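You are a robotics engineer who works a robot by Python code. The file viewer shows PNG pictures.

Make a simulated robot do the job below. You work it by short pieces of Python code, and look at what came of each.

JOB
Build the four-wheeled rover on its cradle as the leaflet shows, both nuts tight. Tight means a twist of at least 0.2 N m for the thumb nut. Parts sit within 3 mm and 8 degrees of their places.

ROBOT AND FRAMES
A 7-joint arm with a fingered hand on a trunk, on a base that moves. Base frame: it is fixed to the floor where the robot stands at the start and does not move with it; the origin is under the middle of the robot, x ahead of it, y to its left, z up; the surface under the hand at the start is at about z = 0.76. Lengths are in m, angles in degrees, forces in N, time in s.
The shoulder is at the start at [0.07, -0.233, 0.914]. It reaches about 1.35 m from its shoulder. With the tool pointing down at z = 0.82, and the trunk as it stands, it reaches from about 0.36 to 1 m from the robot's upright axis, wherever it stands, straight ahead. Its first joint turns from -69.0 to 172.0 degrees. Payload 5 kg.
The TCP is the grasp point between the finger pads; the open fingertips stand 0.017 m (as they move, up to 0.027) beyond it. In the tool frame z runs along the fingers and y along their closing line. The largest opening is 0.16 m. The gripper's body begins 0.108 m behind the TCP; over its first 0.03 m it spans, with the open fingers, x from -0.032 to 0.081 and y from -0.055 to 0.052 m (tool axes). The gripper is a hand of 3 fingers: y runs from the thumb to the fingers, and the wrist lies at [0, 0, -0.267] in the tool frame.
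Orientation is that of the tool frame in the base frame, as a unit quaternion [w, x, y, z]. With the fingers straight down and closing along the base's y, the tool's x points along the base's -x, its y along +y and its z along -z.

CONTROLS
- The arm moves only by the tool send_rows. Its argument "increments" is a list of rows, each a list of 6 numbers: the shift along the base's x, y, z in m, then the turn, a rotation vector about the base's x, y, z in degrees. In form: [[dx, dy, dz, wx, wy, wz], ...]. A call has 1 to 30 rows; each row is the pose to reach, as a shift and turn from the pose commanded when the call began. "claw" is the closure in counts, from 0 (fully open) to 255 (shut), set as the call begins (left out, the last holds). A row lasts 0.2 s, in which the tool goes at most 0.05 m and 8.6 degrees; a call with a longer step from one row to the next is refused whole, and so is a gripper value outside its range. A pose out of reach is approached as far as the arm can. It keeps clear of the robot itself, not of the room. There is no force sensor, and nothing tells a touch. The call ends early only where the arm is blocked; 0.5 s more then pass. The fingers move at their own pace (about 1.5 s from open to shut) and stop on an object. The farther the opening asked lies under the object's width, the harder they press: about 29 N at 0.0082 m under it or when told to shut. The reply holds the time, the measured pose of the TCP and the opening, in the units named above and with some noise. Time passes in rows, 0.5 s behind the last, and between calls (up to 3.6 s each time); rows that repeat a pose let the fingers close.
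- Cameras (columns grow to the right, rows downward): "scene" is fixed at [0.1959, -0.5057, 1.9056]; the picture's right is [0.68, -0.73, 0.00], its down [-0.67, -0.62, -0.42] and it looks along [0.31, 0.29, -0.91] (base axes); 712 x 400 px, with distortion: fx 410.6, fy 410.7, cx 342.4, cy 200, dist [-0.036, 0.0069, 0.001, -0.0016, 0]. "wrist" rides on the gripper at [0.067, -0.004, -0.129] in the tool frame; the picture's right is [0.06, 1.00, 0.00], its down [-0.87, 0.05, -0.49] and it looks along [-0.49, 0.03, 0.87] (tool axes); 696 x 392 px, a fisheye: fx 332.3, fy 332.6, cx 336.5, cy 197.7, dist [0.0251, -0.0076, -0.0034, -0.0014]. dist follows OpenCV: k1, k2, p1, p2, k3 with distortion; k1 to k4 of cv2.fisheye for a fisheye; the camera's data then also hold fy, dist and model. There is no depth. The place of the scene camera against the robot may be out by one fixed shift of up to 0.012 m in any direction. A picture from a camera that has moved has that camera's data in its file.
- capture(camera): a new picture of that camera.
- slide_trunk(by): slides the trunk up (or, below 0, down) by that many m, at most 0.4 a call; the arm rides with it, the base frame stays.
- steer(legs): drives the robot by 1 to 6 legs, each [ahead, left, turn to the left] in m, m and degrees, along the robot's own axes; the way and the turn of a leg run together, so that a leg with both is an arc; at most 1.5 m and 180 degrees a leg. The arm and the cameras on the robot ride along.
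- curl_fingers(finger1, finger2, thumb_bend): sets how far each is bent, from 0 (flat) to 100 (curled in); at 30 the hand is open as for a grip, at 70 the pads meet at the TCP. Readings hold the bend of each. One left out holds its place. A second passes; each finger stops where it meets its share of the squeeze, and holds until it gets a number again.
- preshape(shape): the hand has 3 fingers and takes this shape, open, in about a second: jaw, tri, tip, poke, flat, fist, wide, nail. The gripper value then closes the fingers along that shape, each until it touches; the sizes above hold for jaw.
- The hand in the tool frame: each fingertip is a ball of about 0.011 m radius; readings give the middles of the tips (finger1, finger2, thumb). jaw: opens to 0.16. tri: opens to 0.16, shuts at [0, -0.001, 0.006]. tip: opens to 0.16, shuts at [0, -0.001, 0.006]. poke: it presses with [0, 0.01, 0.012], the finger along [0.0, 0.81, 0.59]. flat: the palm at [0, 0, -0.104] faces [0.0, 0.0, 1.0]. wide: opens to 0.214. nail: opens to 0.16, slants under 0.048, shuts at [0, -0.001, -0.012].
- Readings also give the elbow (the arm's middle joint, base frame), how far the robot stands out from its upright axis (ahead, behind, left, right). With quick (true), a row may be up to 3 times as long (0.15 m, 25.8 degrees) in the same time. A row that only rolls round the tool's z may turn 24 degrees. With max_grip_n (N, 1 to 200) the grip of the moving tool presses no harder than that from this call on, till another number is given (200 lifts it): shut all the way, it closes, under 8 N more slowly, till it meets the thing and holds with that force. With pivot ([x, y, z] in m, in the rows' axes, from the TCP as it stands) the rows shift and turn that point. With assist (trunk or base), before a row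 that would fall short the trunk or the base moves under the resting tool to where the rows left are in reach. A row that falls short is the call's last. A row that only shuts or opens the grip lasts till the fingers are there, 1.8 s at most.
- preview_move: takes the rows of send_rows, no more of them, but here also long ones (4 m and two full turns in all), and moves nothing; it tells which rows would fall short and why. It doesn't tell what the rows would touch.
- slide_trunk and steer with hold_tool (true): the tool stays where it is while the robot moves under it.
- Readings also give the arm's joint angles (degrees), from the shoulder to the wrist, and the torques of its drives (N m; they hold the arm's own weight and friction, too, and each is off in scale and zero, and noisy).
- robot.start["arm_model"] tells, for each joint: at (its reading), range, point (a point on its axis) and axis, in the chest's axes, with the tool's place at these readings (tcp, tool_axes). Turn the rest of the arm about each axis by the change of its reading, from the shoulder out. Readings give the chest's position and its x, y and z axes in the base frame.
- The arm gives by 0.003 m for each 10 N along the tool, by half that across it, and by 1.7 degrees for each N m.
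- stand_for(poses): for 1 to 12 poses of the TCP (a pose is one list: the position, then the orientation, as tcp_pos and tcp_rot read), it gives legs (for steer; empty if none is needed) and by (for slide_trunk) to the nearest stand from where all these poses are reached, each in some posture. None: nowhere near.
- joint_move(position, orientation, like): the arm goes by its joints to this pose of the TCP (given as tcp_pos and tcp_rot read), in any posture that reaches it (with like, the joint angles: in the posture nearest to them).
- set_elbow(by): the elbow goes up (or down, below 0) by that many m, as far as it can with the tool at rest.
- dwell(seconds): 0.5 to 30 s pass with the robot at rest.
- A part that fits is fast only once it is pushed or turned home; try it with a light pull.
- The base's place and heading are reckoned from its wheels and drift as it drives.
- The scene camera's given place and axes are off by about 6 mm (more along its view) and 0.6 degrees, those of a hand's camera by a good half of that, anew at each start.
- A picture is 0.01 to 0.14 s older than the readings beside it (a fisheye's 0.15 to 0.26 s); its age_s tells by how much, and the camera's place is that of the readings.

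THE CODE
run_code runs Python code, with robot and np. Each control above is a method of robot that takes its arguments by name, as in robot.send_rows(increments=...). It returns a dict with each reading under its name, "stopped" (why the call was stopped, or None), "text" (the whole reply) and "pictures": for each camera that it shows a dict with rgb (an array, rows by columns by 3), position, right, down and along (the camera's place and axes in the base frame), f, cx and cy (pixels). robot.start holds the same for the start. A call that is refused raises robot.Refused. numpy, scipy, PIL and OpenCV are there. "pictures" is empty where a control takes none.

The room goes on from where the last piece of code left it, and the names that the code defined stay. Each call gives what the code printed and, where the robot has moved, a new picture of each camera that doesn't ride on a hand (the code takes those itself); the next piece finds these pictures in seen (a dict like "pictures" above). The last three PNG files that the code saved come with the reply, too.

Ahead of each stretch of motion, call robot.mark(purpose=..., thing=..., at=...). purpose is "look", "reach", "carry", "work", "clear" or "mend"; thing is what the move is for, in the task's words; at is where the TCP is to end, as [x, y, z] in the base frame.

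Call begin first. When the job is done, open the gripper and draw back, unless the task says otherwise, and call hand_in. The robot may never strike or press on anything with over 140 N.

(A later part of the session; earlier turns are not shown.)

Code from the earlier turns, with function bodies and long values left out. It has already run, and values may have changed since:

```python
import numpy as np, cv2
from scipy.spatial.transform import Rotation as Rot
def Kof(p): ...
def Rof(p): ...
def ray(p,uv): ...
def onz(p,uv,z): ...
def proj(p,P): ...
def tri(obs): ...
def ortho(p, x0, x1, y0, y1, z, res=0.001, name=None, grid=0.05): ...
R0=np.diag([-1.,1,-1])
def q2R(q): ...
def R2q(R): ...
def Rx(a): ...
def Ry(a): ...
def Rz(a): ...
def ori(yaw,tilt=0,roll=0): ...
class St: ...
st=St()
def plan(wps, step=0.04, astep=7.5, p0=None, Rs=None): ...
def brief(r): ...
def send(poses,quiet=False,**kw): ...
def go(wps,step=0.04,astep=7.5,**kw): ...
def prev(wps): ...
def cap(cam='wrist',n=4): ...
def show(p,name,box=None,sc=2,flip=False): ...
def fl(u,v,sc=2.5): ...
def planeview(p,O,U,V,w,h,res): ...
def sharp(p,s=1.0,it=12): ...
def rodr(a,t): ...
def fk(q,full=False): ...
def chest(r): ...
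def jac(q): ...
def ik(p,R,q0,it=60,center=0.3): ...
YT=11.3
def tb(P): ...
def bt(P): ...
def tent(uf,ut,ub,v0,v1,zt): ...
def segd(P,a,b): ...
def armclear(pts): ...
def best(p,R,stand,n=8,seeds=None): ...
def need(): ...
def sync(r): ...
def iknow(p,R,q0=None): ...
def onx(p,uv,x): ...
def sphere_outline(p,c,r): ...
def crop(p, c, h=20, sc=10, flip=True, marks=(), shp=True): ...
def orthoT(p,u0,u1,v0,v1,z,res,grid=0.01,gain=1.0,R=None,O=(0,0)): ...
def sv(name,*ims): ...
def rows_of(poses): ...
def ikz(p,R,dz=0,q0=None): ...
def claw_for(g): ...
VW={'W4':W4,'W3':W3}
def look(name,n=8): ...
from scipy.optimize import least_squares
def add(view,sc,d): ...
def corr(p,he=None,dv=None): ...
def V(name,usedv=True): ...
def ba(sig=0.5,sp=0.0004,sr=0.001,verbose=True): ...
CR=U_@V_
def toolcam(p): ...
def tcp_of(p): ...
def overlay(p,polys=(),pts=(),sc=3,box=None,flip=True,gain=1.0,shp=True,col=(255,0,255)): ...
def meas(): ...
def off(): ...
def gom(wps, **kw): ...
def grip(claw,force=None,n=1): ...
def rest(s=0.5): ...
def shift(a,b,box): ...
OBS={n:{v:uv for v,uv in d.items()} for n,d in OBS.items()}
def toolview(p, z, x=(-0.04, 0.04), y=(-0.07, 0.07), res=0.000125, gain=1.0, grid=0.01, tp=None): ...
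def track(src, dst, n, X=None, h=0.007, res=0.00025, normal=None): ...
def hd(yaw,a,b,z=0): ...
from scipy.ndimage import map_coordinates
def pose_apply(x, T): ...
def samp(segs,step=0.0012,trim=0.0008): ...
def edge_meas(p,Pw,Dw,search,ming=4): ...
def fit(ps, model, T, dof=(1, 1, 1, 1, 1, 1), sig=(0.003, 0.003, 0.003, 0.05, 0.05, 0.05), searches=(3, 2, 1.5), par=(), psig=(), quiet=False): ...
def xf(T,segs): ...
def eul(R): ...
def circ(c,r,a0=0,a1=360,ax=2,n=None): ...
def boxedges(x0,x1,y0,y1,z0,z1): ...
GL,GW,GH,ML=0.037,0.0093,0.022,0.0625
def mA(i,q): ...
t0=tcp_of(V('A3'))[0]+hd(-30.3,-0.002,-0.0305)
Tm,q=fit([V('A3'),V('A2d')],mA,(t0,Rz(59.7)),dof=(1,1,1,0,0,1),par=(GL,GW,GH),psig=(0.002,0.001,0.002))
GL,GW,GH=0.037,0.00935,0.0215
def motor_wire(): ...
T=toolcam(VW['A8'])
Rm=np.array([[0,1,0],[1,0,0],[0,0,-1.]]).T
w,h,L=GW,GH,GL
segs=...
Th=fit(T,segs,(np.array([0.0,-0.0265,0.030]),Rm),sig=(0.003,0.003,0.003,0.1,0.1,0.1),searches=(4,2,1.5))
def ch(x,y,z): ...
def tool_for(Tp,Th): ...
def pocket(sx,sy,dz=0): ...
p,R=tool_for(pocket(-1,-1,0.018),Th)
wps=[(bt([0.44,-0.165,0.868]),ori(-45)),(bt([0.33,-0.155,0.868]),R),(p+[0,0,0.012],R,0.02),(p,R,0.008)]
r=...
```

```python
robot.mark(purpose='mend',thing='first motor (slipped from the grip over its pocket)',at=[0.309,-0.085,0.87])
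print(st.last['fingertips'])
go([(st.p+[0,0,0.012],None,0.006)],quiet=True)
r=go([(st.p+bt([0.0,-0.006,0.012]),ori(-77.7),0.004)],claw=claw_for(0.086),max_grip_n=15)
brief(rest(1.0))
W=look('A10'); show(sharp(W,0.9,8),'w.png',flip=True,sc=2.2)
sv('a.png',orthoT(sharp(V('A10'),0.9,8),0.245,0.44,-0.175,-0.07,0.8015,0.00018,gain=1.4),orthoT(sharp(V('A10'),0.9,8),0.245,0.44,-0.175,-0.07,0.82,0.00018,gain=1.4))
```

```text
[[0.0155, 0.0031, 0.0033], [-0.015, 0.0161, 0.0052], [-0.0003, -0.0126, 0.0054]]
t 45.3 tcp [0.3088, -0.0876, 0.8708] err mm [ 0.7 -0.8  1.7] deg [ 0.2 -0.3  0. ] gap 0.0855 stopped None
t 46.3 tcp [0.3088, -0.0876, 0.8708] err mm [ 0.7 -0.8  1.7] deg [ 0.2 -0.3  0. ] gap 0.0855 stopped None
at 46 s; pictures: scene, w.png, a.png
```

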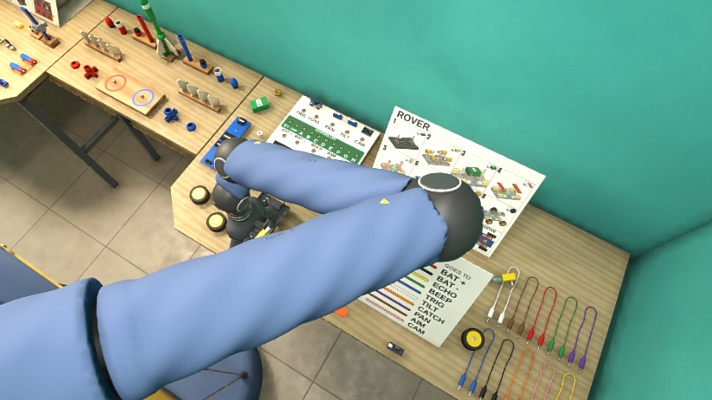

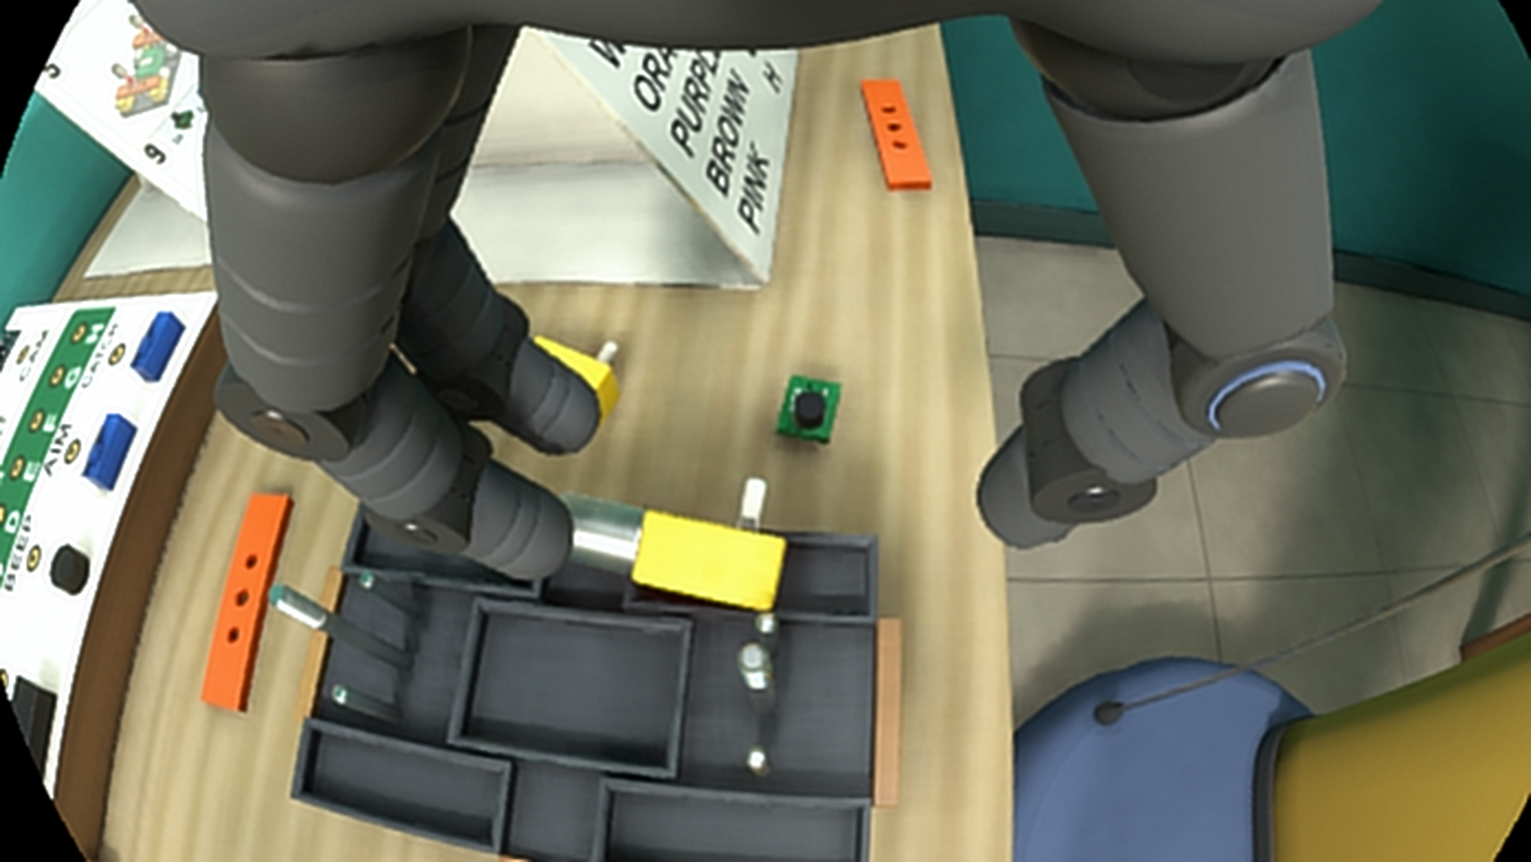

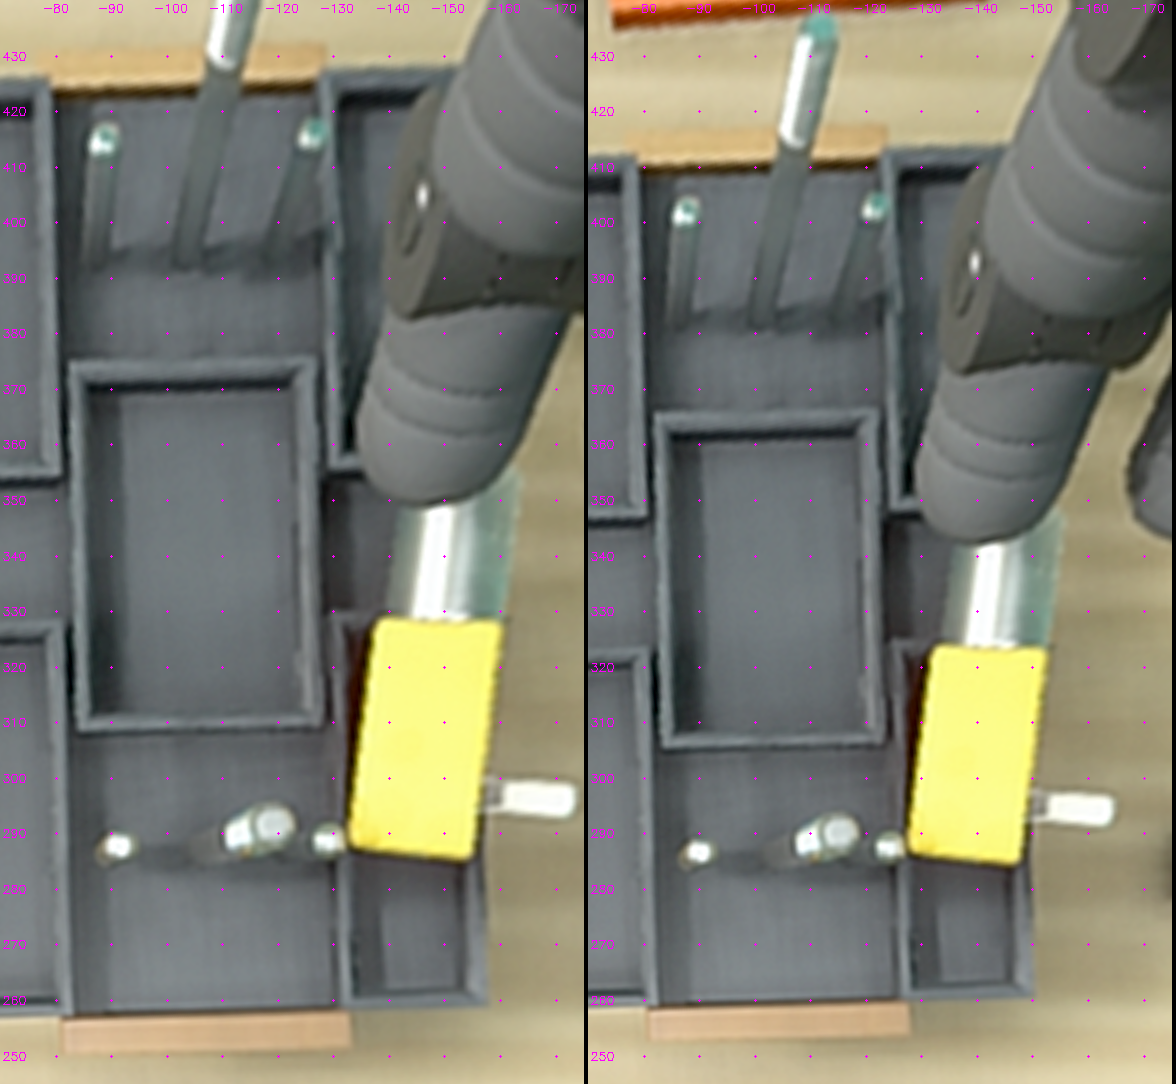

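```python
# landmarks on the chassis for the calibration
add('A10',2.2,dict(studN=(753,659),pinNR=(766,622),pinNL=(757,760),pinFR=(368,580),pinFL=(341,693),studF=(277,594),buz=(808,407),CATCH=(117,354),AIM=(72,451),BEEP=(34,559),barRF=(252,493),barRN=(291,496),bar2a=(888,186),bar2b=(930,185)))
add('W4',2.4,dict(studN=(781,886),pinNR=(846,875),pinNL=(737,898),pinFL=(677,568)))
add('A9',2.2,dict(studN=(745,600),pinNL=(753,722),pinFR=(364,511),pinFL=(326,628),studF=(262,513),buz=(845,363),CATCH=(154,300),AIM=(103,392),BEEP=(55,494),barRF=(277,438),barRN=(313,441),bar2a=(941,151),bar2b=(984,151)))
ba(sp=0.0007)
sv('a.png',overlay(V('A10'),sc=9,box=(320,105,450,185),gain=0.8))
sv('b.png',overlay(V('A3'),sc=14,box=(285,150,325,185),gain=0.6),overlay(V('A2d'),sc=14,box=(230,68,280,108),gain=0.6))
```

```text
he tool mm [ 0.35 -3.15 -1.29] deg(cam) [-0.6   0.23  0.02] sd [0.64 1.46 2.34] [0.08 0.11 0.13]
A1 11 rms 0.42 dv [ 0.2 -0.1 -1.2] [-0.03  0.06 -0.  ]
A10 14 rms 2.21 dv [-0.3  0.3 -0.7] [ 0.06 -0.01  0.02]
A2d 9 rms 0.47 dv [-0.2  0.5  0.5] [-0.05  0.02 -0.  ]
A3 10 rms 0.33 dv [ 0.3 -0.6  0.5] [-0.04 -0.04 -0.01]
A9 13 rms 2.31 dv [ 0.1 -0.1  0.7] [ 0.06 -0.04  0.03]
W3 11 rms 0.32 dv [-0.4  0.1  0.3] [0.02 0.01 0.01]
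W4 18 rms 0.31 dv [ 0.2 -0.  -0. ] [-0.01  0.01 -0.04]
CATCH [ 629.9 -213.4  791.2] {'W4': [-0.4, -0.1], 'A1': [0.1, -0.4], 'W3': [-0.0, -0.1], 'A2d': [0.2, -0.4], 'A3': [-0.2, 0.4], 'A10': [-0.5, 0.2], 'A9': [-0.3, 0.6]}
AIM [ 628.4 -157.2  791.6] {'W4': [-0.5, -0.2], 'A1': [0.2, 0.0], 'W3': [-0.2, -0.2], 'A2d': [0.1, -0.4], 'A3': [0.3, -0.1], 'A10': [-0.5, 0.3], 'A9': [-0.0, 0.4]}
BEEP [ 627.6 -100.7  791.7] {'W4': [0.1, -0.5], 'W3': [0.0, 0.3], 'A10': [0.3, 0.5], 'A9': [-0.2, -0.2]}
H [ 683.3 -226.1  792.3] {'W4': [-0.0, 0.5], 'A1': [-0.0, -0.3], 'W3': [-0.1, -0.0], 'A2d': [-0.1, 0.1]}
G [ 682.5 -198.1  792.3] {'W4': [0.1, -0.1], 'A1': [-0.3, 0.0], 'W3': [-0.3, 0.1], 'A2d': [0.0, -0.3], 'A3': [-0.2, 0.7]}
F [ 682.1 -170.   792.3] {'W4': [-0.1, 0.4], 'A1': [-0.3, -0.0], 'W3': [0.0, 0.3]}
E [ 680.2 -142.5  793.1] {'W4': [-0.2, 0.1], 'A1': [-0.1, -0.1], 'W3': [0.0, 0.1]}
cardBL [ 496.7 -285.3  756.7] {'W4': [0.0, -1.1], 'A1': [-0.0, -0.3], 'A2d': [0.1, 0.4], 'A3': [0.2, 0.3]}
barRN [ 499.9 -158.5  759. ] {'W4': [-0.2, -0.1], 'A1': [-0.0, 1.3], 'W3': [1.0, -0.7], 'A2d': [0.2, 0.8], 'A3': [-0.3, -0.5], 'A10': [4.9, -6.7], 'A9': [5.3, -6.5]}
barRF [ 521.7 -156.5  759.1] {'W4': [0.4, 0.1], 'A1': [0.1, 0.6], 'W3': [-0.1, 0.6], 'A2d': [-0.4, 1.3], 'A3': [-0.6, -0.3], 'A10': [3.5, -7.2], 'A9': [4.7, -6.7]}
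buz [ 282.4 -215.9  773.8] {'W4': [-0.4, 0.2], 'A1': [-0.6, 0.4], 'A2d': [-0.1, -0.1], 'A3': [0.2, 0.5], 'A10': [-0.2, -0.3], 'A9': [0.1, -0.6]}
chFR [ 422.9 -152.2  805.7] {'W4': [0.0, -0.0], 'A3': [-0.0, 0.0]}
studF [ 394.  -103.8  863.7] {'W4': [0.5, 0.3], 'W3': [-0.1, -0.2], 'A3': [0.4, -0.1], 'A10': [-1.0, 0.2], 'A9': [-0.1, 0.7]}
pinFR [ 394.4 -119.8  829.5] {'W4': [-0.1, -0.5], 'A1': [0.3, -0.6], 'W3': [0.2, -0.2], 'A2d': [-0.3, -0.8], 'A3': [-0.2, 0.1], 'A10': [-0.1, 1.0], 'A9': [-0.5, 0.6]}
studN [ 286.1 -106.   862.3] {'A10': [0.2, -0.0], 'W4': [0.1, 0.0], 'A9': [-0.2, 0.1]}
pinNR [ 286.4 -122.1  829. ] {'A10': [-0.1, 0.0], 'W4': [0.1, 0.2]}
pinNL [285.5 -89.5 828.8] {'A10': [0.1, 0.3], 'W4': [0.1, 0.0], 'A9': [-0.1, -0.2]}
pinFL [393.4 -87.5 829.7] {'A10': [-0.1, -0.4], 'W4': [0.0, 0.1], 'A9': [0.0, 0.3]}
bar2a [ 251.4 -368.8  747.7] {'A10': [-0.1, 0.0], 'A9': [0.1, -0.0]}
bar2b [ 230.2 -367.9  751.3] {'A10': [0.0, -0.0], 'A9': [-0.0, 0.0]}
at 46 s; pictures: a.png, b.png
```

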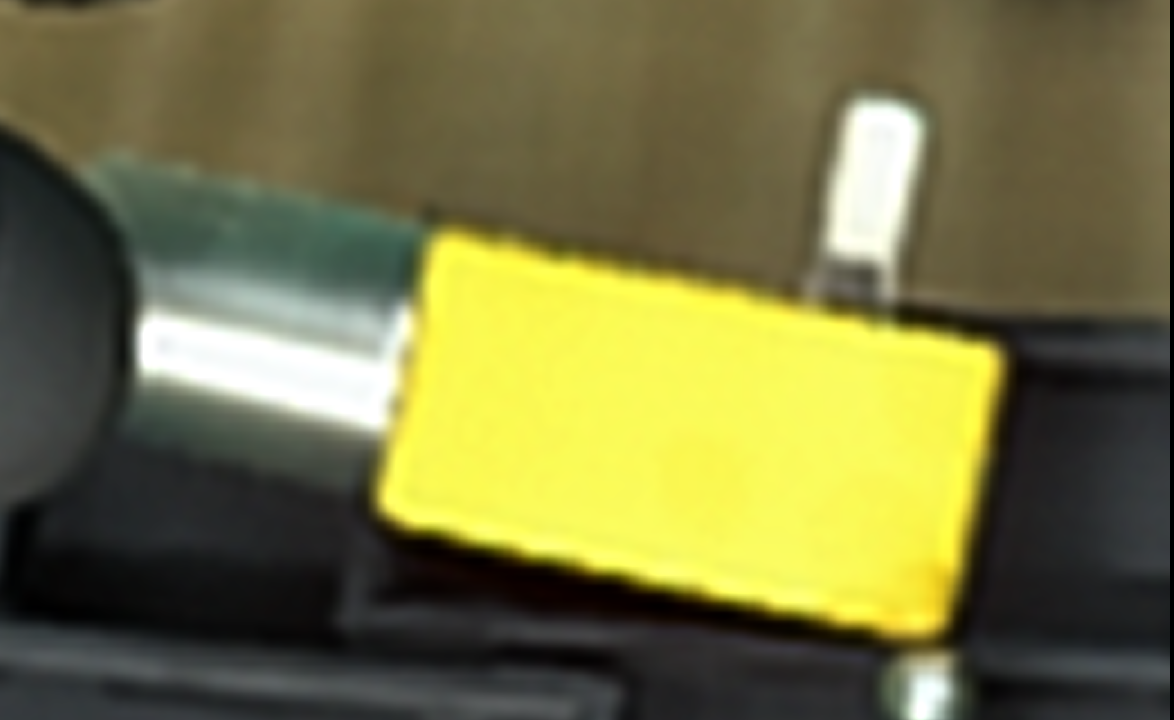

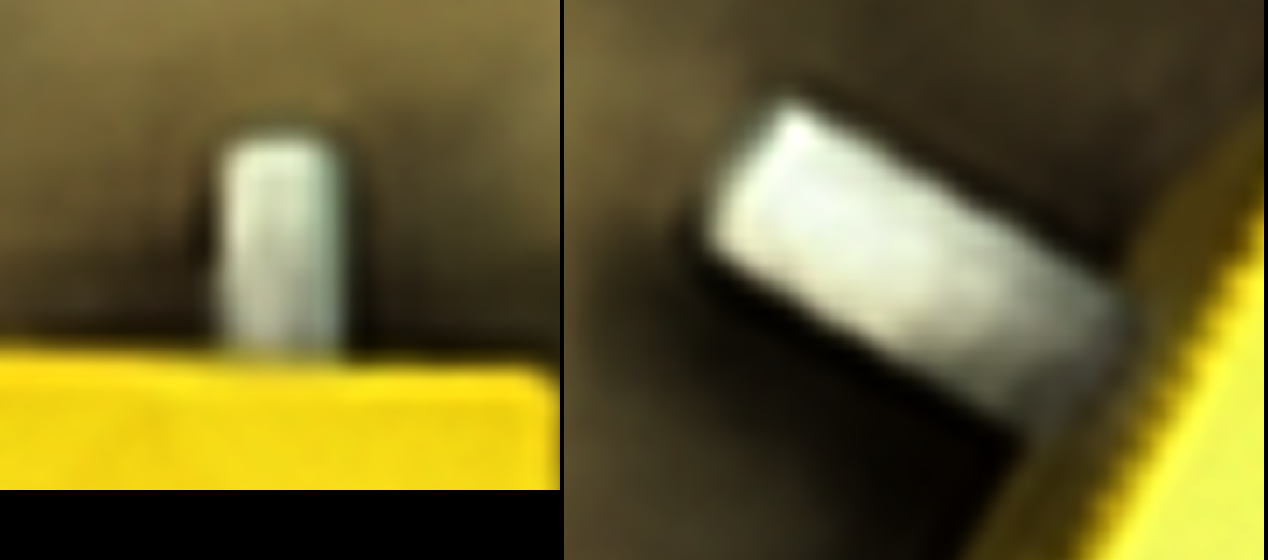

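```python
for n in ('barRN','barRF'):
    for v in ('A9','A10'): OBS[n].pop(v,None)
for n in ('chFR','bar2a','bar2b'): OBS.pop(n)
ba(sp=0.0007,verbose=False)
X=st.X
c=np.mean([X[n] for n in('pinFR','pinFL','pinNR','pinNL')],0); d=(X['pinFR']+X['pinFL']-X['pinNR']-X['pinNL'])/2
print(tb(c),np.linalg.norm(d),np.degrees(np.arctan2(d[1],d[0])),tb(X['studF']),tb(X['studN']))
st.CH=(np.array([c[0],c[1],0.795]),Rz(np.degrees(np.arctan2(d[1],d[0]))))
def chview(p,z,x=(-0.095,0.095),y=(-0.065,0.065),res=0.00018,gain=1.4,grid=0.01):
    return orthoT(sharp(p,0.9,8),x[0],x[1],y[0],y[1],z,res,grid,gain,R=st.CH[1],O=st.CH[0][:2])
sv('a.png',chview(V('A10'),0.801,gain=1.8),chview(V('A3'),0.801,gain=1.8))
# shaft position from the table views
def mS(i,q):
    sx,sl,sz=q; r=0.0027
    S=mA(i,(GL,GW,0.021))
    return S+[[(sx-r,-GW-0.006,sz),(sx-r,-GW-sl+0.001,sz)],[(sx+r,-GW-0.006,sz),(sx+r,-GW-sl+0.001,sz)],[(sx-0.002,-GW-sl,sz+(0.0025 if i==0 else -0.001)),(sx+0.002,-GW-sl,sz+(0.0025 if i==0 else -0.001))]]
Tm,q=fit([V('A3'),V('A2d')],mS,Tm,dof=(1,1,1,0,0,1),par=(0.0115,0.013,0.011),psig=(0.002,0.003,0.002)); print(Tm[0],eul(Tm[1]))
```

```text
he tool mm [ 0.78 -3.16 -1.61] deg(cam) [-0.68  0.25  0.05] sd [0.64 1.46 2.34] [0.08 0.11 0.13]
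A1 11 rms 0.29 dv [ 0.3 -0.  -1. ] [-0.02  0.05  0.01]
A10 10 rms 0.32 dv [-0.4  0.2 -0.9] [ 0.03 -0.   -0.01]
A2d 9 rms 0.21 dv [-0.1  0.5  0.6] [-0.02  0.01  0.01]
A3 9 rms 0.27 dv [ 0.5 -0.6  0.6] [-0.02 -0.03  0.02]
A9 9 rms 0.3 dv [ 0.  -0.2  0.5] [ 0.03 -0.04 -0.  ]
W3 11 rms 0.35 dv [-0.4  0.1  0.3] [0.02 0.01 0.01]
W4 17 rms 0.35 dv [ 0.1  0.  -0. ] [-0.01  0.01 -0.02]
[ 0.33974145 -0.10460506  0.82986669] 0.10797721424706701 12.417802178913217 [ 0.39393196 -0.10358306  0.86396242] [ 0.28596596 -0.10585129  0.86284722]
 view 0 n 106 / 106 med|e| 0.2 per edge [-0.0, 0.1, 0.1, 0.1, -0.5, 0.1, -0.1, 0.1]
 view 1 n 113 / 131 med|e| 0.2 per edge [0.5, 0.0, -0.1, 0.0, -0.2, -0.4, 0.3, -0.0]
 sd [0.05 0.05 0.08 2.39 0.11 0.13 0.37] par [10.84 13.59 10.7 ]
[ 0.45311846 -0.08130901  0.75468842] [ 0.    0.   59.86]
at 46 s; pictures: a.png
```

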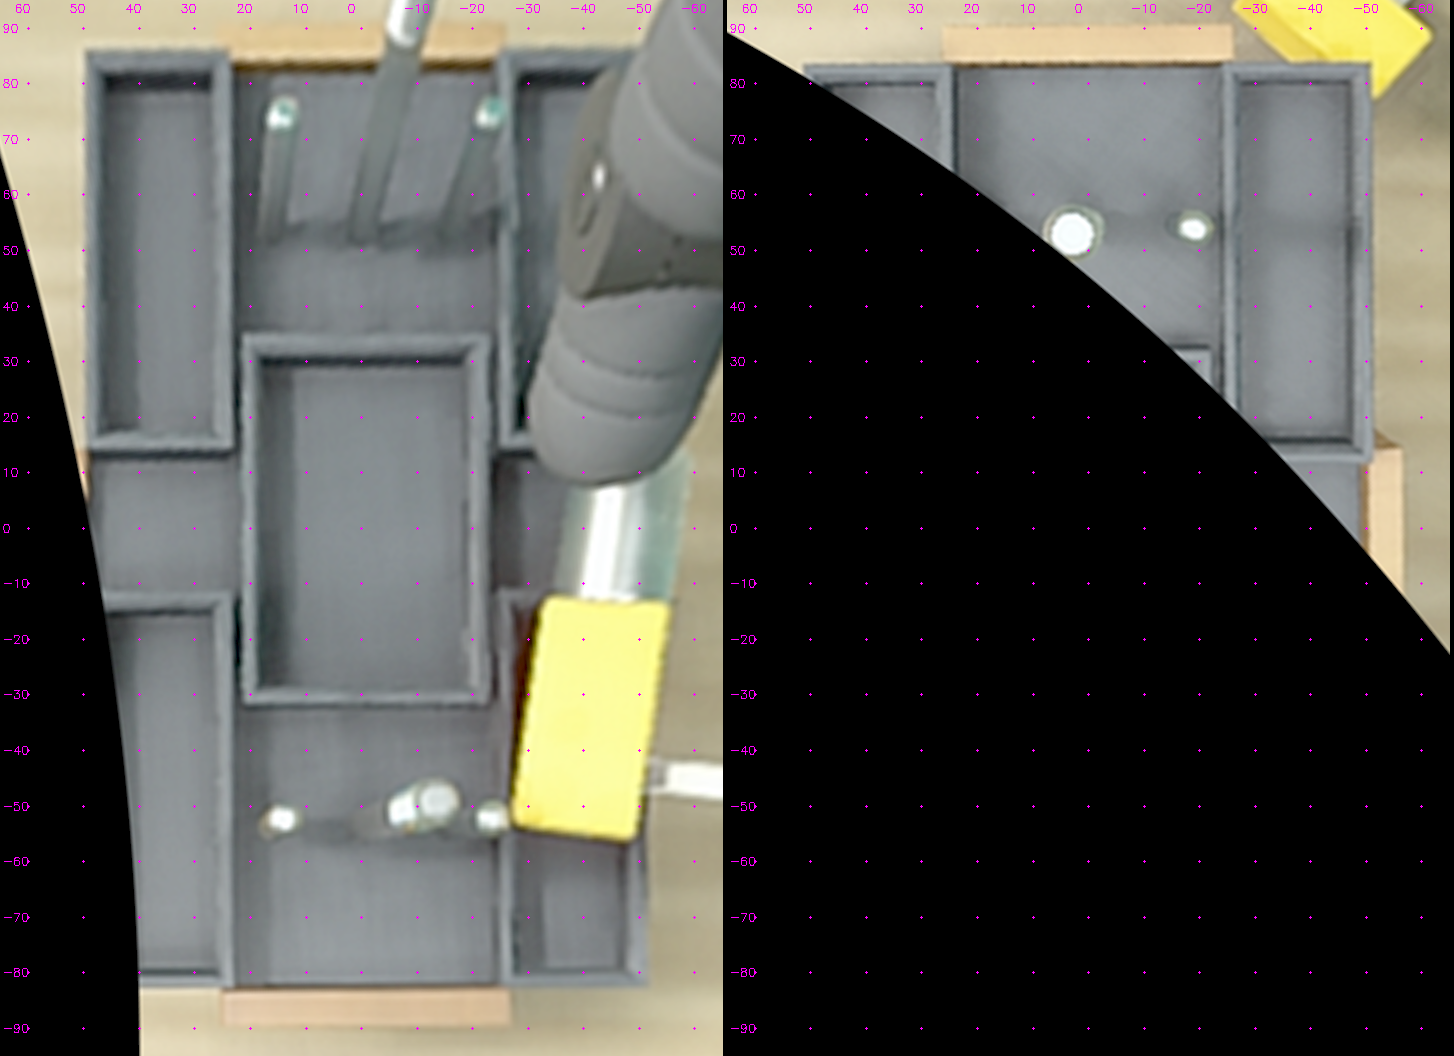

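```python
SX,SL,SZ=0.011,0.0136,0.011
GH=0.0213
def motor_wire():
    return boxedges(0,GL,-GW,GW,0,GH)+[circ((ML,0,SZ),0.0085,ax=0),circ((SX,-GW-SL,SZ),0.0027,ax=1),[(SX,-GW,SZ),(SX,-GW-SL,SZ)]]
w,h,L=GW,GH,GL
segs=[[(0,-w,h),(L,-w,h)],[(L,-w,h),(L,w,h)],[(0,-w,h),(0,w,h)],[(0,w,h),(L,w,h)],
 [(SX-.0027,-w-.006,SZ),(SX-.0027,-w-SL+.001,SZ)],[(SX+.0027,-w-.006,SZ),(SX+.0027,-w-SL+.001,SZ)],[(SX-.002,-w-SL,SZ),(SX+.002,-w-SL,SZ)],
 [(L+.002,-0.0085,SZ),(ML-.003,-0.0085,SZ)],[(L+.004,0.0085,SZ),(ML-.003,0.0085,SZ)]]
Rm0=st.CH[1]@Rz(-6)@Rx(-22)
top=onz(V('A10'),fl(779,573,2.2),0.822)
Tm=fit(V('A10'),segs,(top-Rm0@[0,0,h],Rm0),sig=(0.004,0.004,0.004,0.15,0.15,0.1),searches=(3,2,1.5))
def inch(T): return np.round(st.CH[1].T@(T[0]-st.CH[0])*1000,1),eul(st.CH[1].T@T[1])
print(inch(Tm))
for n,P in dict(gin=(0,w,0),gout=(0,-w,0),Lin=(L,w,0),Lout=(L,-w,0),can=(ML,0,SZ),gc=(0,0,SZ)).items(): print(n,inch((Tm[0]+Tm[1]@P,Tm[1]))[0])
sv('a.png',overlay(V('A10'),xf(Tm,motor_wire()),sc=9,box=(320,105,450,185),gain=1.5))
```

```text
view 0 n 128 / 135 med|e| 0.17 per edge [-0.0, 0.2, -0.1, 0.1, 0.3, -0.1, -1.4, -0.5, 0.2]
 sd [ 0.36  0.27  0.67 12.97 14.62  4.5 ] par []
(array([-55.3, -37.8,   7.8]), array([-19.87,  -3.58,  -7.27]))
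gin [-54.  -29.1   4.7]
gout [-56.6 -46.5  11. ]
Lin [-17.4 -33.7   7. ]
Lout [-20.  -51.1  13.3]
can [  6.4 -41.9  22.1]
gc [-55.5 -34.   18.2]
at 46 s; pictures: a.png
```

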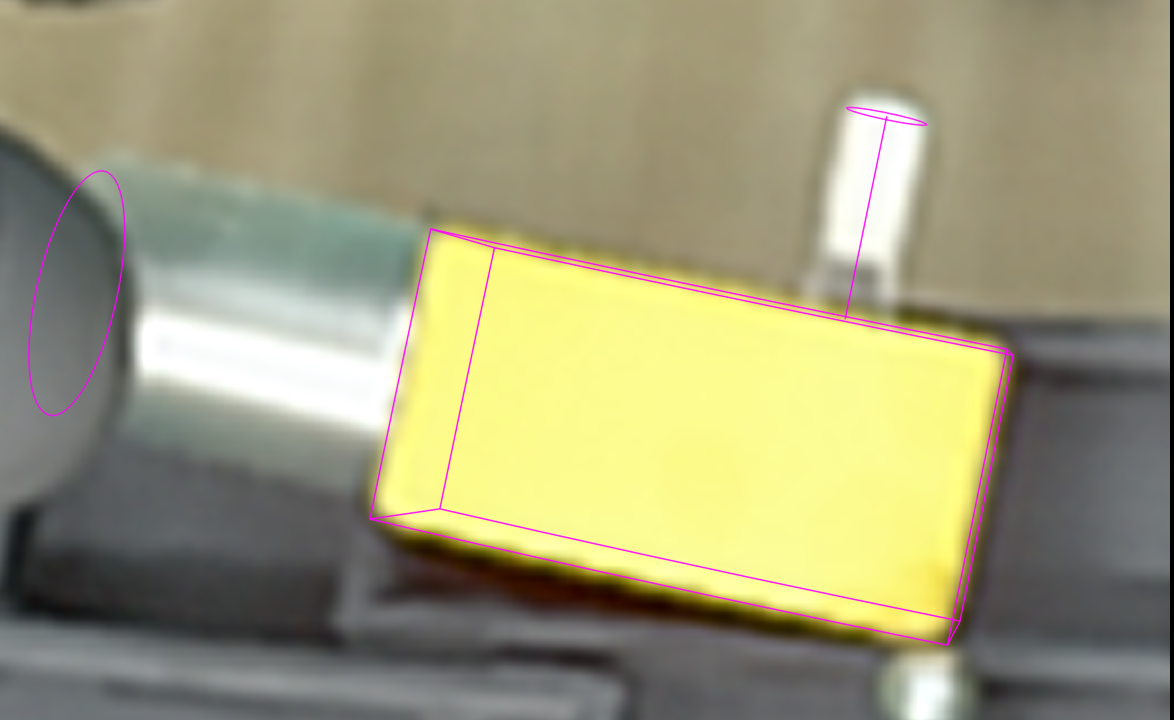

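```python
def ba(sig=0.5,sp=0.0007,sr=0.001,verbose=False,only=None):
    names=[n for n in OBS if len(OBS[n])>=2]; views=sorted({v for n in names for v in OBS[n]})
    X0=np.array([tri([(V(v),uv) for v,uv in OBS[n].items()])[0] for n in names])
    idx={v:[i for i,n in enumerate(names) if v in OBS[n]] for v in views}
    uvs={v:np.array([OBS[names[i]][v] for i in idx[v]]) for v in views}
    nv=len(views)
    def res(x):
        he=x[:6];dv=x[6:6+6*nv].reshape(-1,6);X=x[6+6*nv:].reshape(-1,3)
        ht=CR@he[:3]
        r=[ht[:2]/0.004,[(ht[2]+0.007)/0.0003],he[3:]/0.008,(dv[:,:3]/sp).ravel(),(dv[:,3:]/sr).ravel()]
        for j,v in enumerate(views):
            e=((proj(corr(VW[v],he,dv[j]),X[idx[v]]).reshape(-1,2)-uvs[v])/sig).ravel()
            r.append(np.sign(e)*np.sqrt(8*(np.sqrt(1+e*e/4)-1)))
        return np.concatenate(r)
    x0=np.r_[st.he,np.concatenate([st.dv.get(v,np.zeros(6)) for v in views]),X0.ravel()]
    s=least_squares(res,x0,x_scale=0.001,max_nfev=30)
    st.he=s.x[:6]
    for j,v in enumerate(views): st.dv[v]=s.x[6+6*j:12+6*j]
    st.X=dict(zip(names,s.x[6+6*nv:].reshape(-1,3)))
    cov=np.linalg.inv(s.jac.T@s.jac)
    print('he tool mm',np.round(CR@st.he[:3]*1000,2),'deg(cam)',np.round(np.degrees(st.he[3:]),2),'sd',np.round(np.sqrt(np.diag(cov)[:3])*1000,2),np.round(np.degrees(np.sqrt(np.diag(cov)[3:6])),2))
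    for v in views:
        e=proj(V(v),[st.X[names[i]] for i in idx[v]]).reshape(-1,2)-uvs[v]
        print(v,len(e),'rms',np.round(np.sqrt((e**2).mean()),2),'dv',np.round(st.dv[v][:3]*1000,1),np.round(np.degrees(st.dv[v][3:]),2))
    if verbose:
        for n in names: print(n,np.round(tb(st.X[n])*1000,1),{v:np.round(proj(V(v),st.X[n])-uv,1).tolist() for v,uv in OBS[n].items()})
def setCH():
    X=st.X;c=np.mean([X[n] for n in('pinFR','pinFL','pinNR','pinNL')],0); d=(X['pinFR']+X['pinFL']-X['pinNR']-X['pinNL'])/2
    st.CH=(np.array([c[0],c[1],c[2]-0.0345]),Rz(np.degrees(np.arctan2(d[1],d[0])))); print('CH',np.round(tb(st.CH[0]),4),eul(st.CH[1]),np.round(X['studF'][2]-c[2],4))
ba(); setCH()
T=toolcam(W)
for n,uv,x in [('open f1 pip',fl(238,383,2),0.029),('open f1 dip',fl(305,468,2),0.027),('open th pip',fl(1135,368,2),0.018),('open th dip',fl(1105,462,2),0.014),
  ('54 f1 pip',fl(281,431,2.2),0.029),('54 f1 dip',fl(415,531,2.2),0.027),('54 th pip',fl(1268,400,2.2),0.018),('54 th dip',fl(1096,498,2.2),0.014),
  ('3 f1 pip',fl(450,468,2.2),0.029),('3 f1 dip',fl(634,561,2.2),0.027),('20 th pip',fl(1137,423,2.2),0.018),('20 th dip',fl(932,497,2.2),0.014)]:
    print(n,np.round(onx(T,uv,x)*1000,1))
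W=VW['A10']
sv('b.png',overlay(T|{'rgb':W['rgb']},[sphere_outline(T,c,0.011) for c in W['rd']['fingertips']],W['rd']['fingertips'],sc=4,box=(150,90,550,260),gain=1.4))
```

```text
he tool mm [ 0.83 -3.33 -7.  ] deg(cam) [-0.72  0.25  0.09] sd [0.65 0.56 0.4 ] [0.08 0.11 0.14]
A1 11 rms 0.28 dv [ 0.3 -0.1 -1. ] [-0.02  0.05  0.01]
A10 10 rms 0.32 dv [-0.4  0.2 -0.9] [ 0.03 -0.   -0.01]
A2d 9 rms 0.2 dv [-0.1  0.3  0.7] [-0.02  0.01  0.01]
A3 9 rms 0.26 dv [ 0.3 -0.5  0.6] [-0.02 -0.03  0.02]
A9 9 rms 0.3 dv [ 0.2 -0.1  0.5] [ 0.03 -0.04 -0.  ]
W3 11 rms 0.34 dv [-0.2  0.1  0.3] [0.02 0.   0.01]
W4 17 rms 0.35 dv [-0.1  0.  -0.1] [-0.01  0.02 -0.02]
CH [ 0.3396 -0.1047  0.8007] [ 0.    0.   12.39] 0.0342
open f1 pip [ 29.   69.3 -63.2]
open f1 dip [ 27.   81.5 -24.1]
open th pip [ 18.  -66.2 -62.3]
open th dip [ 14.  -85.  -20.6]
54 f1 pip [ 29.   67.3 -60.8]
54 f1 dip [ 27.   64.9 -20.6]
54 th pip [ 18.  -68.7 -63.9]
54 th dip [ 14.  -58.  -23.7]
3 f1 pip [ 29.   41.7 -53.4]
3 f1 dip [ 27.   23.1 -16.2]
20 th pip [ 18.  -51.3 -56. ]
20 th dip [ 14.  -28.2 -21.6]
at 46 s; pictures: b.png
```

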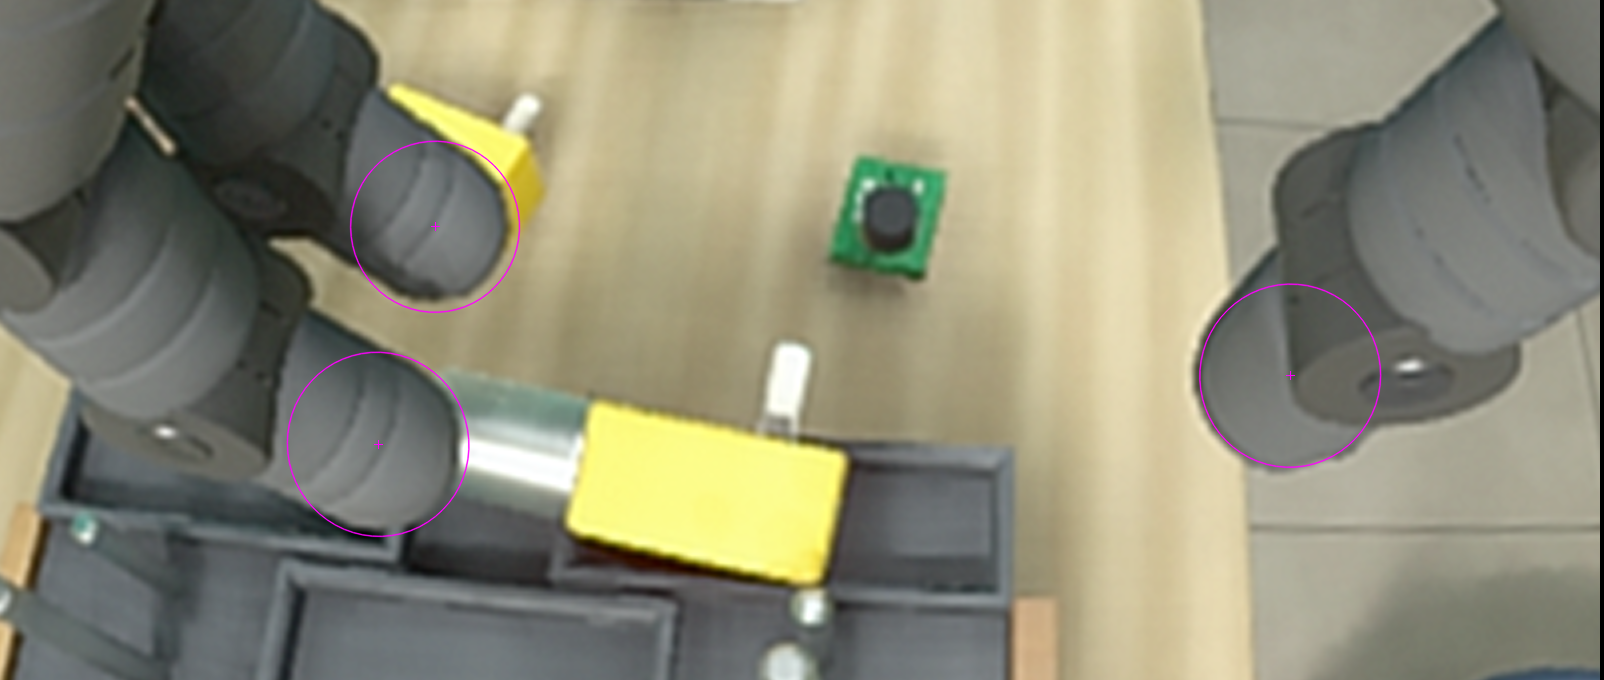

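```python
ZT=0.760
def hand_caps(yf,yt=None,yf2=None):
    yt=yf+0.001 if yt is None else yt
    C=[]
    for nm,x,y in (('f1',0.015,yf),('f2',-0.015,yf if yf2 is None else yf2)):
        k=[0.011,0.054,0.091]
        tip=np.array([x,y,0.006]);dip=np.array([x,y+np.interp(y,k,[.019,.012,-.007]),np.interp(y,k,[-.012,-.015,-.017])]);pip=np.array([x,np.interp(y,k,[.049,.071,.073]),np.interp(y,k,[-.047,-.053,-.055])]);m=np.array([x,.038,-.105])
        C+=[(nm+'tip',tip,dip,.0105),(nm+'mid',dip,pip,.0125),(nm+'prox',pip,m,.015)]
    k=[.012,.055,.092]
    tip=np.array([0,-yt,.005]);dip=np.array([0,-np.interp(yt,k,[.023,.060,.088]),-.017]);pip=np.array([0,-np.interp(yt,k,[.05,.072,.07]),-.055]);m=np.array([0,-.038,-.105])
    C+=[('thtip',tip,dip,.0115),('thmid',dip,pip,.014),('thprox',pip,m,.018)]
    C+=[('palm',np.array([0,-.025,-.135]),np.array([0,.025,-.135]),.036),('neck',np.array([0,0,-.15]),np.array([0,0,-.267]),.04),('cam',np.array([.04,-.004,-.13]),np.array([.064,-.004,-.13]),.022),('wrist',np.array([0,0,-.267]),np.array([0,0,-.268]),.055)]
    return C
def boxpts(x0,x1,y0,y1,z0,z1,s=0.002):
    g=lambda a,b: np.linspace(a,b,max(2,int(abs(b-a)/s)+1))
    P=np.stack(np.meshgrid(g(x0,x1),g(y0,y1),g(z0,z1),indexing='ij'),-1)
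    m=np.ones(P.shape[:3],bool);m[1:-1,1:-1,1:-1]=False;return P[m]
def cylpts(c,r,z0,z1,s=0.002):
    P=[circ((c[0],c[1],z),r,n=max(8,int(6.28*r/s))) for z in np.linspace(z0,z1,max(2,int((z1-z0)/s)+1))]
    P+=[circ((c[0],c[1],z),rr,n=max(6,int(6.28*rr/s))) for z in (z0,z1) for rr in np.arange(0.0001,r,s)]
    return np.concatenate(P)
def inT(T,P): return np.array(P)@T[1].T+T[0]
OBST={}
def chassis_obst():
    T=st.CH
    OBST['studs']=inT(T,np.concatenate([cylpts((x,0),.003,0,.0687) for x in(-.054,.054)]))
    OBST['pins']=inT(T,np.concatenate([cylpts((x,y),.002,0,.0345) for x in(-.054,.054) for y in(-.016,.016)]))
    Wl=[]
    def ring(x0,x1,y0,y1,t=.0025): return [boxpts(x0,x1,y0,y0+t,0,.0085),boxpts(x0,x1,y1-t,y1,0,.0085),boxpts(x0,x0+t,y0,y1,0,.0085),boxpts(x1-t,x1,y0,y1,0,.0085)]
    for sx in(-1,1):
        for sy in(-1,1): Wl+=ring(*sorted((sx*.013,sx*.083)),*sorted((sy*.0245,sy*.05)))
    Wl+=ring(-.0325,.0325,-.022,.022)+[boxpts(-.083,.083,-.05,.05,-.004,0,.003)]
    OBST['walls']=inT(T,np.concatenate(Wl))
    OBST['cradle']=inT(T,np.concatenate([boxpts(-.014,.014,s*.05,s*.057,-.04,.004) for s in(-1,1)]+[boxpts(s*.083,s*.09,-.025,.025,-.04,.004) for s in(-1,1)]))
chassis_obst()
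def tentpts(uf,ut,ub,v0,v1,zt):
    return np.array([[a+(ut-a)*t,v,0.76+(zt-0.76)*t] for a in(uf,ub) for v in np.linspace(v0,v1,85) for t in np.linspace(0,1,60)])
OBST['card']=bt(tentpts(0.303,0.46,0.498,-0.283,-0.705,1.027))
OBST['leaflet']=bt(tentpts(0.60,0.747,0.787,-0.297,-0.72,1.03))
OBST['testboard']=bt(np.r_[boxpts(.575,.80,-.25,.06,.76,.797,.005),boxpts(.59,.61,-.235,.04,.797,.815,.005)])
OBST['wall']=bt(boxpts(.815,.816,-.9,.5,.76,1.3,.01))
def clear(poses,yf,yt=None,skip=(),thr=0.012,extra=None,yf2=None,held=None):
    if isinstance(poses,tuple): poses=[poses]
    C=hand_caps(yf,yt,yf2);best={}
    ob={k:v for k,v in OBST.items() if k not in skip}; ob.update(extra or {})
    from scipy.spatial import cKDTree
    trees={k:cKDTree(v) for k,v in ob.items()}
    S=np.concatenate([np.linspace(a,b,14) for n,a,b,r in C]);rr=np.repeat([c[3] for c in C],14);nn=np.repeat([c[0] for c in C],14)
    if held is not None: S=np.r_[S,held];rr=np.r_[rr,np.zeros(len(held))];nn=np.r_[nn,['held']*len(held)]
    for i,(p,R) in enumerate(poses):
        Q=S@R.T+p
        ds={k:t.query(Q)[0]-rr for k,t in trees.items()}
        if 'table' not in skip: ds['table']=Q[:,2]-rr-ZT
        for k,d in ds.items():
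            j=d.argmin()
            if d[j]<best.get(k,(9,))[0]: best[k]=(d[j],nn[j],i)
    print('  clear:',{k:(round(float(v[0])*1000,1),str(v[1]),v[2]) for k,v in best.items() if v[0]<thr},'of',len(poses))
    return best
def motorpts(): 
    c=cylpts((0,0),.0085,GL,ML)[:,[2,0,1]]+[0,0,SZ]; s=cylpts((0,0),.0027,-GW-SL,-GW)[:,[0,2,1]]+[SX,0,SZ]
    return np.r_[boxpts(0,GL,-GW,GW,0,GH),c,s]
w,h,L=GW,GH,GL
Tm=fit(V('A10'),segs,(Tm[0]+[0,0,0.0054],Tm[1]),sig=(0.004,0.004,0.002,0.15,0.15,0.1),searches=(3,2,1.5)); print(inch(Tm))
cc=inT(Tm,[(0,0,SZ),(ML,0,SZ)]); print([inch((c,Tm[1]))[0] for c in cc])
gR=st.CH[1]@ori(-90-7.2,10)
mid=cc.mean(0)+Tm[1]@[-0.001,0,0]; 
gp=mid-gR[:,2]*(0.006+0.002)
print(gp,inch((gp,gR))[0])
for yf in (0.051,0.041): clear((gp,gR),yf,extra={'motor':inT(Tm,motorpts())})
prev([(gp-gR[:,2]*0.03,gR),(gp,gR)])
```

```text
view 0 n 126 / 135 med|e| 0.18 per edge [-0.1, 0.2, -0.1, 0.1, 0.3, -0.1, -1.4, -0.4, 0.2]
 sd [ 0.35  0.28  0.65 13.13 14.5   4.23] par []
(array([-55.3, -37.8,   7.5]), array([-19.9 ,  -3.8 ,  -7.26]))
[array([-55.5, -34. ,  17.8]), array([  6.4, -41.9,  21.9])]
[ 0.33655198 -0.07712893  0.82836604] [-25.4 -36.4  27.7]
  clear: {'studs': (6.5, 'f1prox', 0), 'pins': (4.4, 'f1mid', 0), 'walls': (0.4, 'f1tip', 0), 'cradle': (9.0, 'thtip', 0), 'motor': (9.4, 'f2tip', 0)} of 1
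  clear: {'studs': (7.6, 'f1prox', 0), 'pins': (7.4, 'thtip', 0), 'walls': (0.2, 'f1tip', 0), 'cradle': (9.9, 'f2tip', 0), 'motor': (-0.0, 'thtip', 0)} of 1
would fall short: row 1, 2 (row 1: joint 5, 7 at its end (1 is at the shoulder); short by 0.023 m and 9.0 degrees; another posture of the arm reaches the last pose; with assist the robot looks for a place from which the rows are in reach)
fingertips at the last pose, as now bent (base frame): [[0.388, -0.06, 0.819], [0.391, -0.089, 0.825], [0.282, -0.084, 0.823]]
at 46 s; pictures: scene
```

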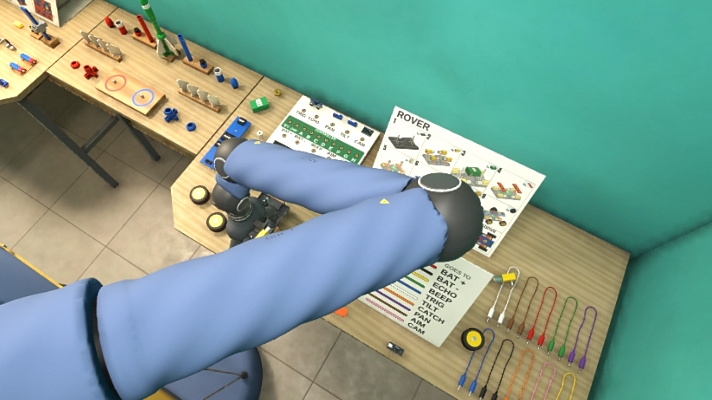

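```python
gR=st.CH[1]@ori(-90-6.0); gp=ch(-0.0258,-0.0385,0.029)
wps=[(gp+[0,0,0.034],gR,0.015),(gp+[0,0,0.022],gR,0.006)]
clear(plan(wps+[(gp,gR,0.005)]),0.052,extra={'motor':inT(Tm,motorpts())})
r=prev(wps+[(gp,gR)])
if 'every row' in r['text']:
    robot.mark(purpose='mend',thing='first motor (grip it anew and seat it in its pocket)',at=[float(x) for x in gp])
    r=go(wps,claw=claw_for(0.082)); r=rest(); brief(r); print(r['fingertips'],r['joint angles'])
    W=look('A11')
    sv('a.png',overlay(V('A11'),xf(Tm,motor_wire()),[st.X[n] for n in('studF','studN','pinFR','pinFL','pinNR','pinNL','buz')],sc=4,box=(170,0,560,240),gain=1.3))
```

```text
clear: {'pins': (8.1, 'f1mid', 8), 'walls': (4.1, 'thtip', 8), 'cradle': (10.5, 'thtip', 8), 'motor': (10.1, 'f1tip', 8)} of 9
every row is in reach
fingertips at the last pose, as now bent (base frame): [[0.388, -0.06, 0.823], [0.391, -0.09, 0.823], [0.282, -0.086, 0.824]]
t 47.4 tcp [0.3348, -0.0797, 0.8509] err mm [-1.8 -0.5 -0.8] deg [-0.1  0.1  0.1] gap 0.082 stopped None
t 47.9 tcp [0.3346, -0.0802, 0.8513] err mm [-2.  -1.  -0.4] deg [0.2 0.  0.1] gap 0.082 stopped None
[[0.0149, 0.0506, 0.0059], [-0.0146, 0.0524, 0.0065], [-0.0003, -0.0525, 0.0047]] [67.5, 39.3, -106.0, 117.6, -70.3, -29.6, 172.2]
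at 48 s; pictures: scene, a.png
```

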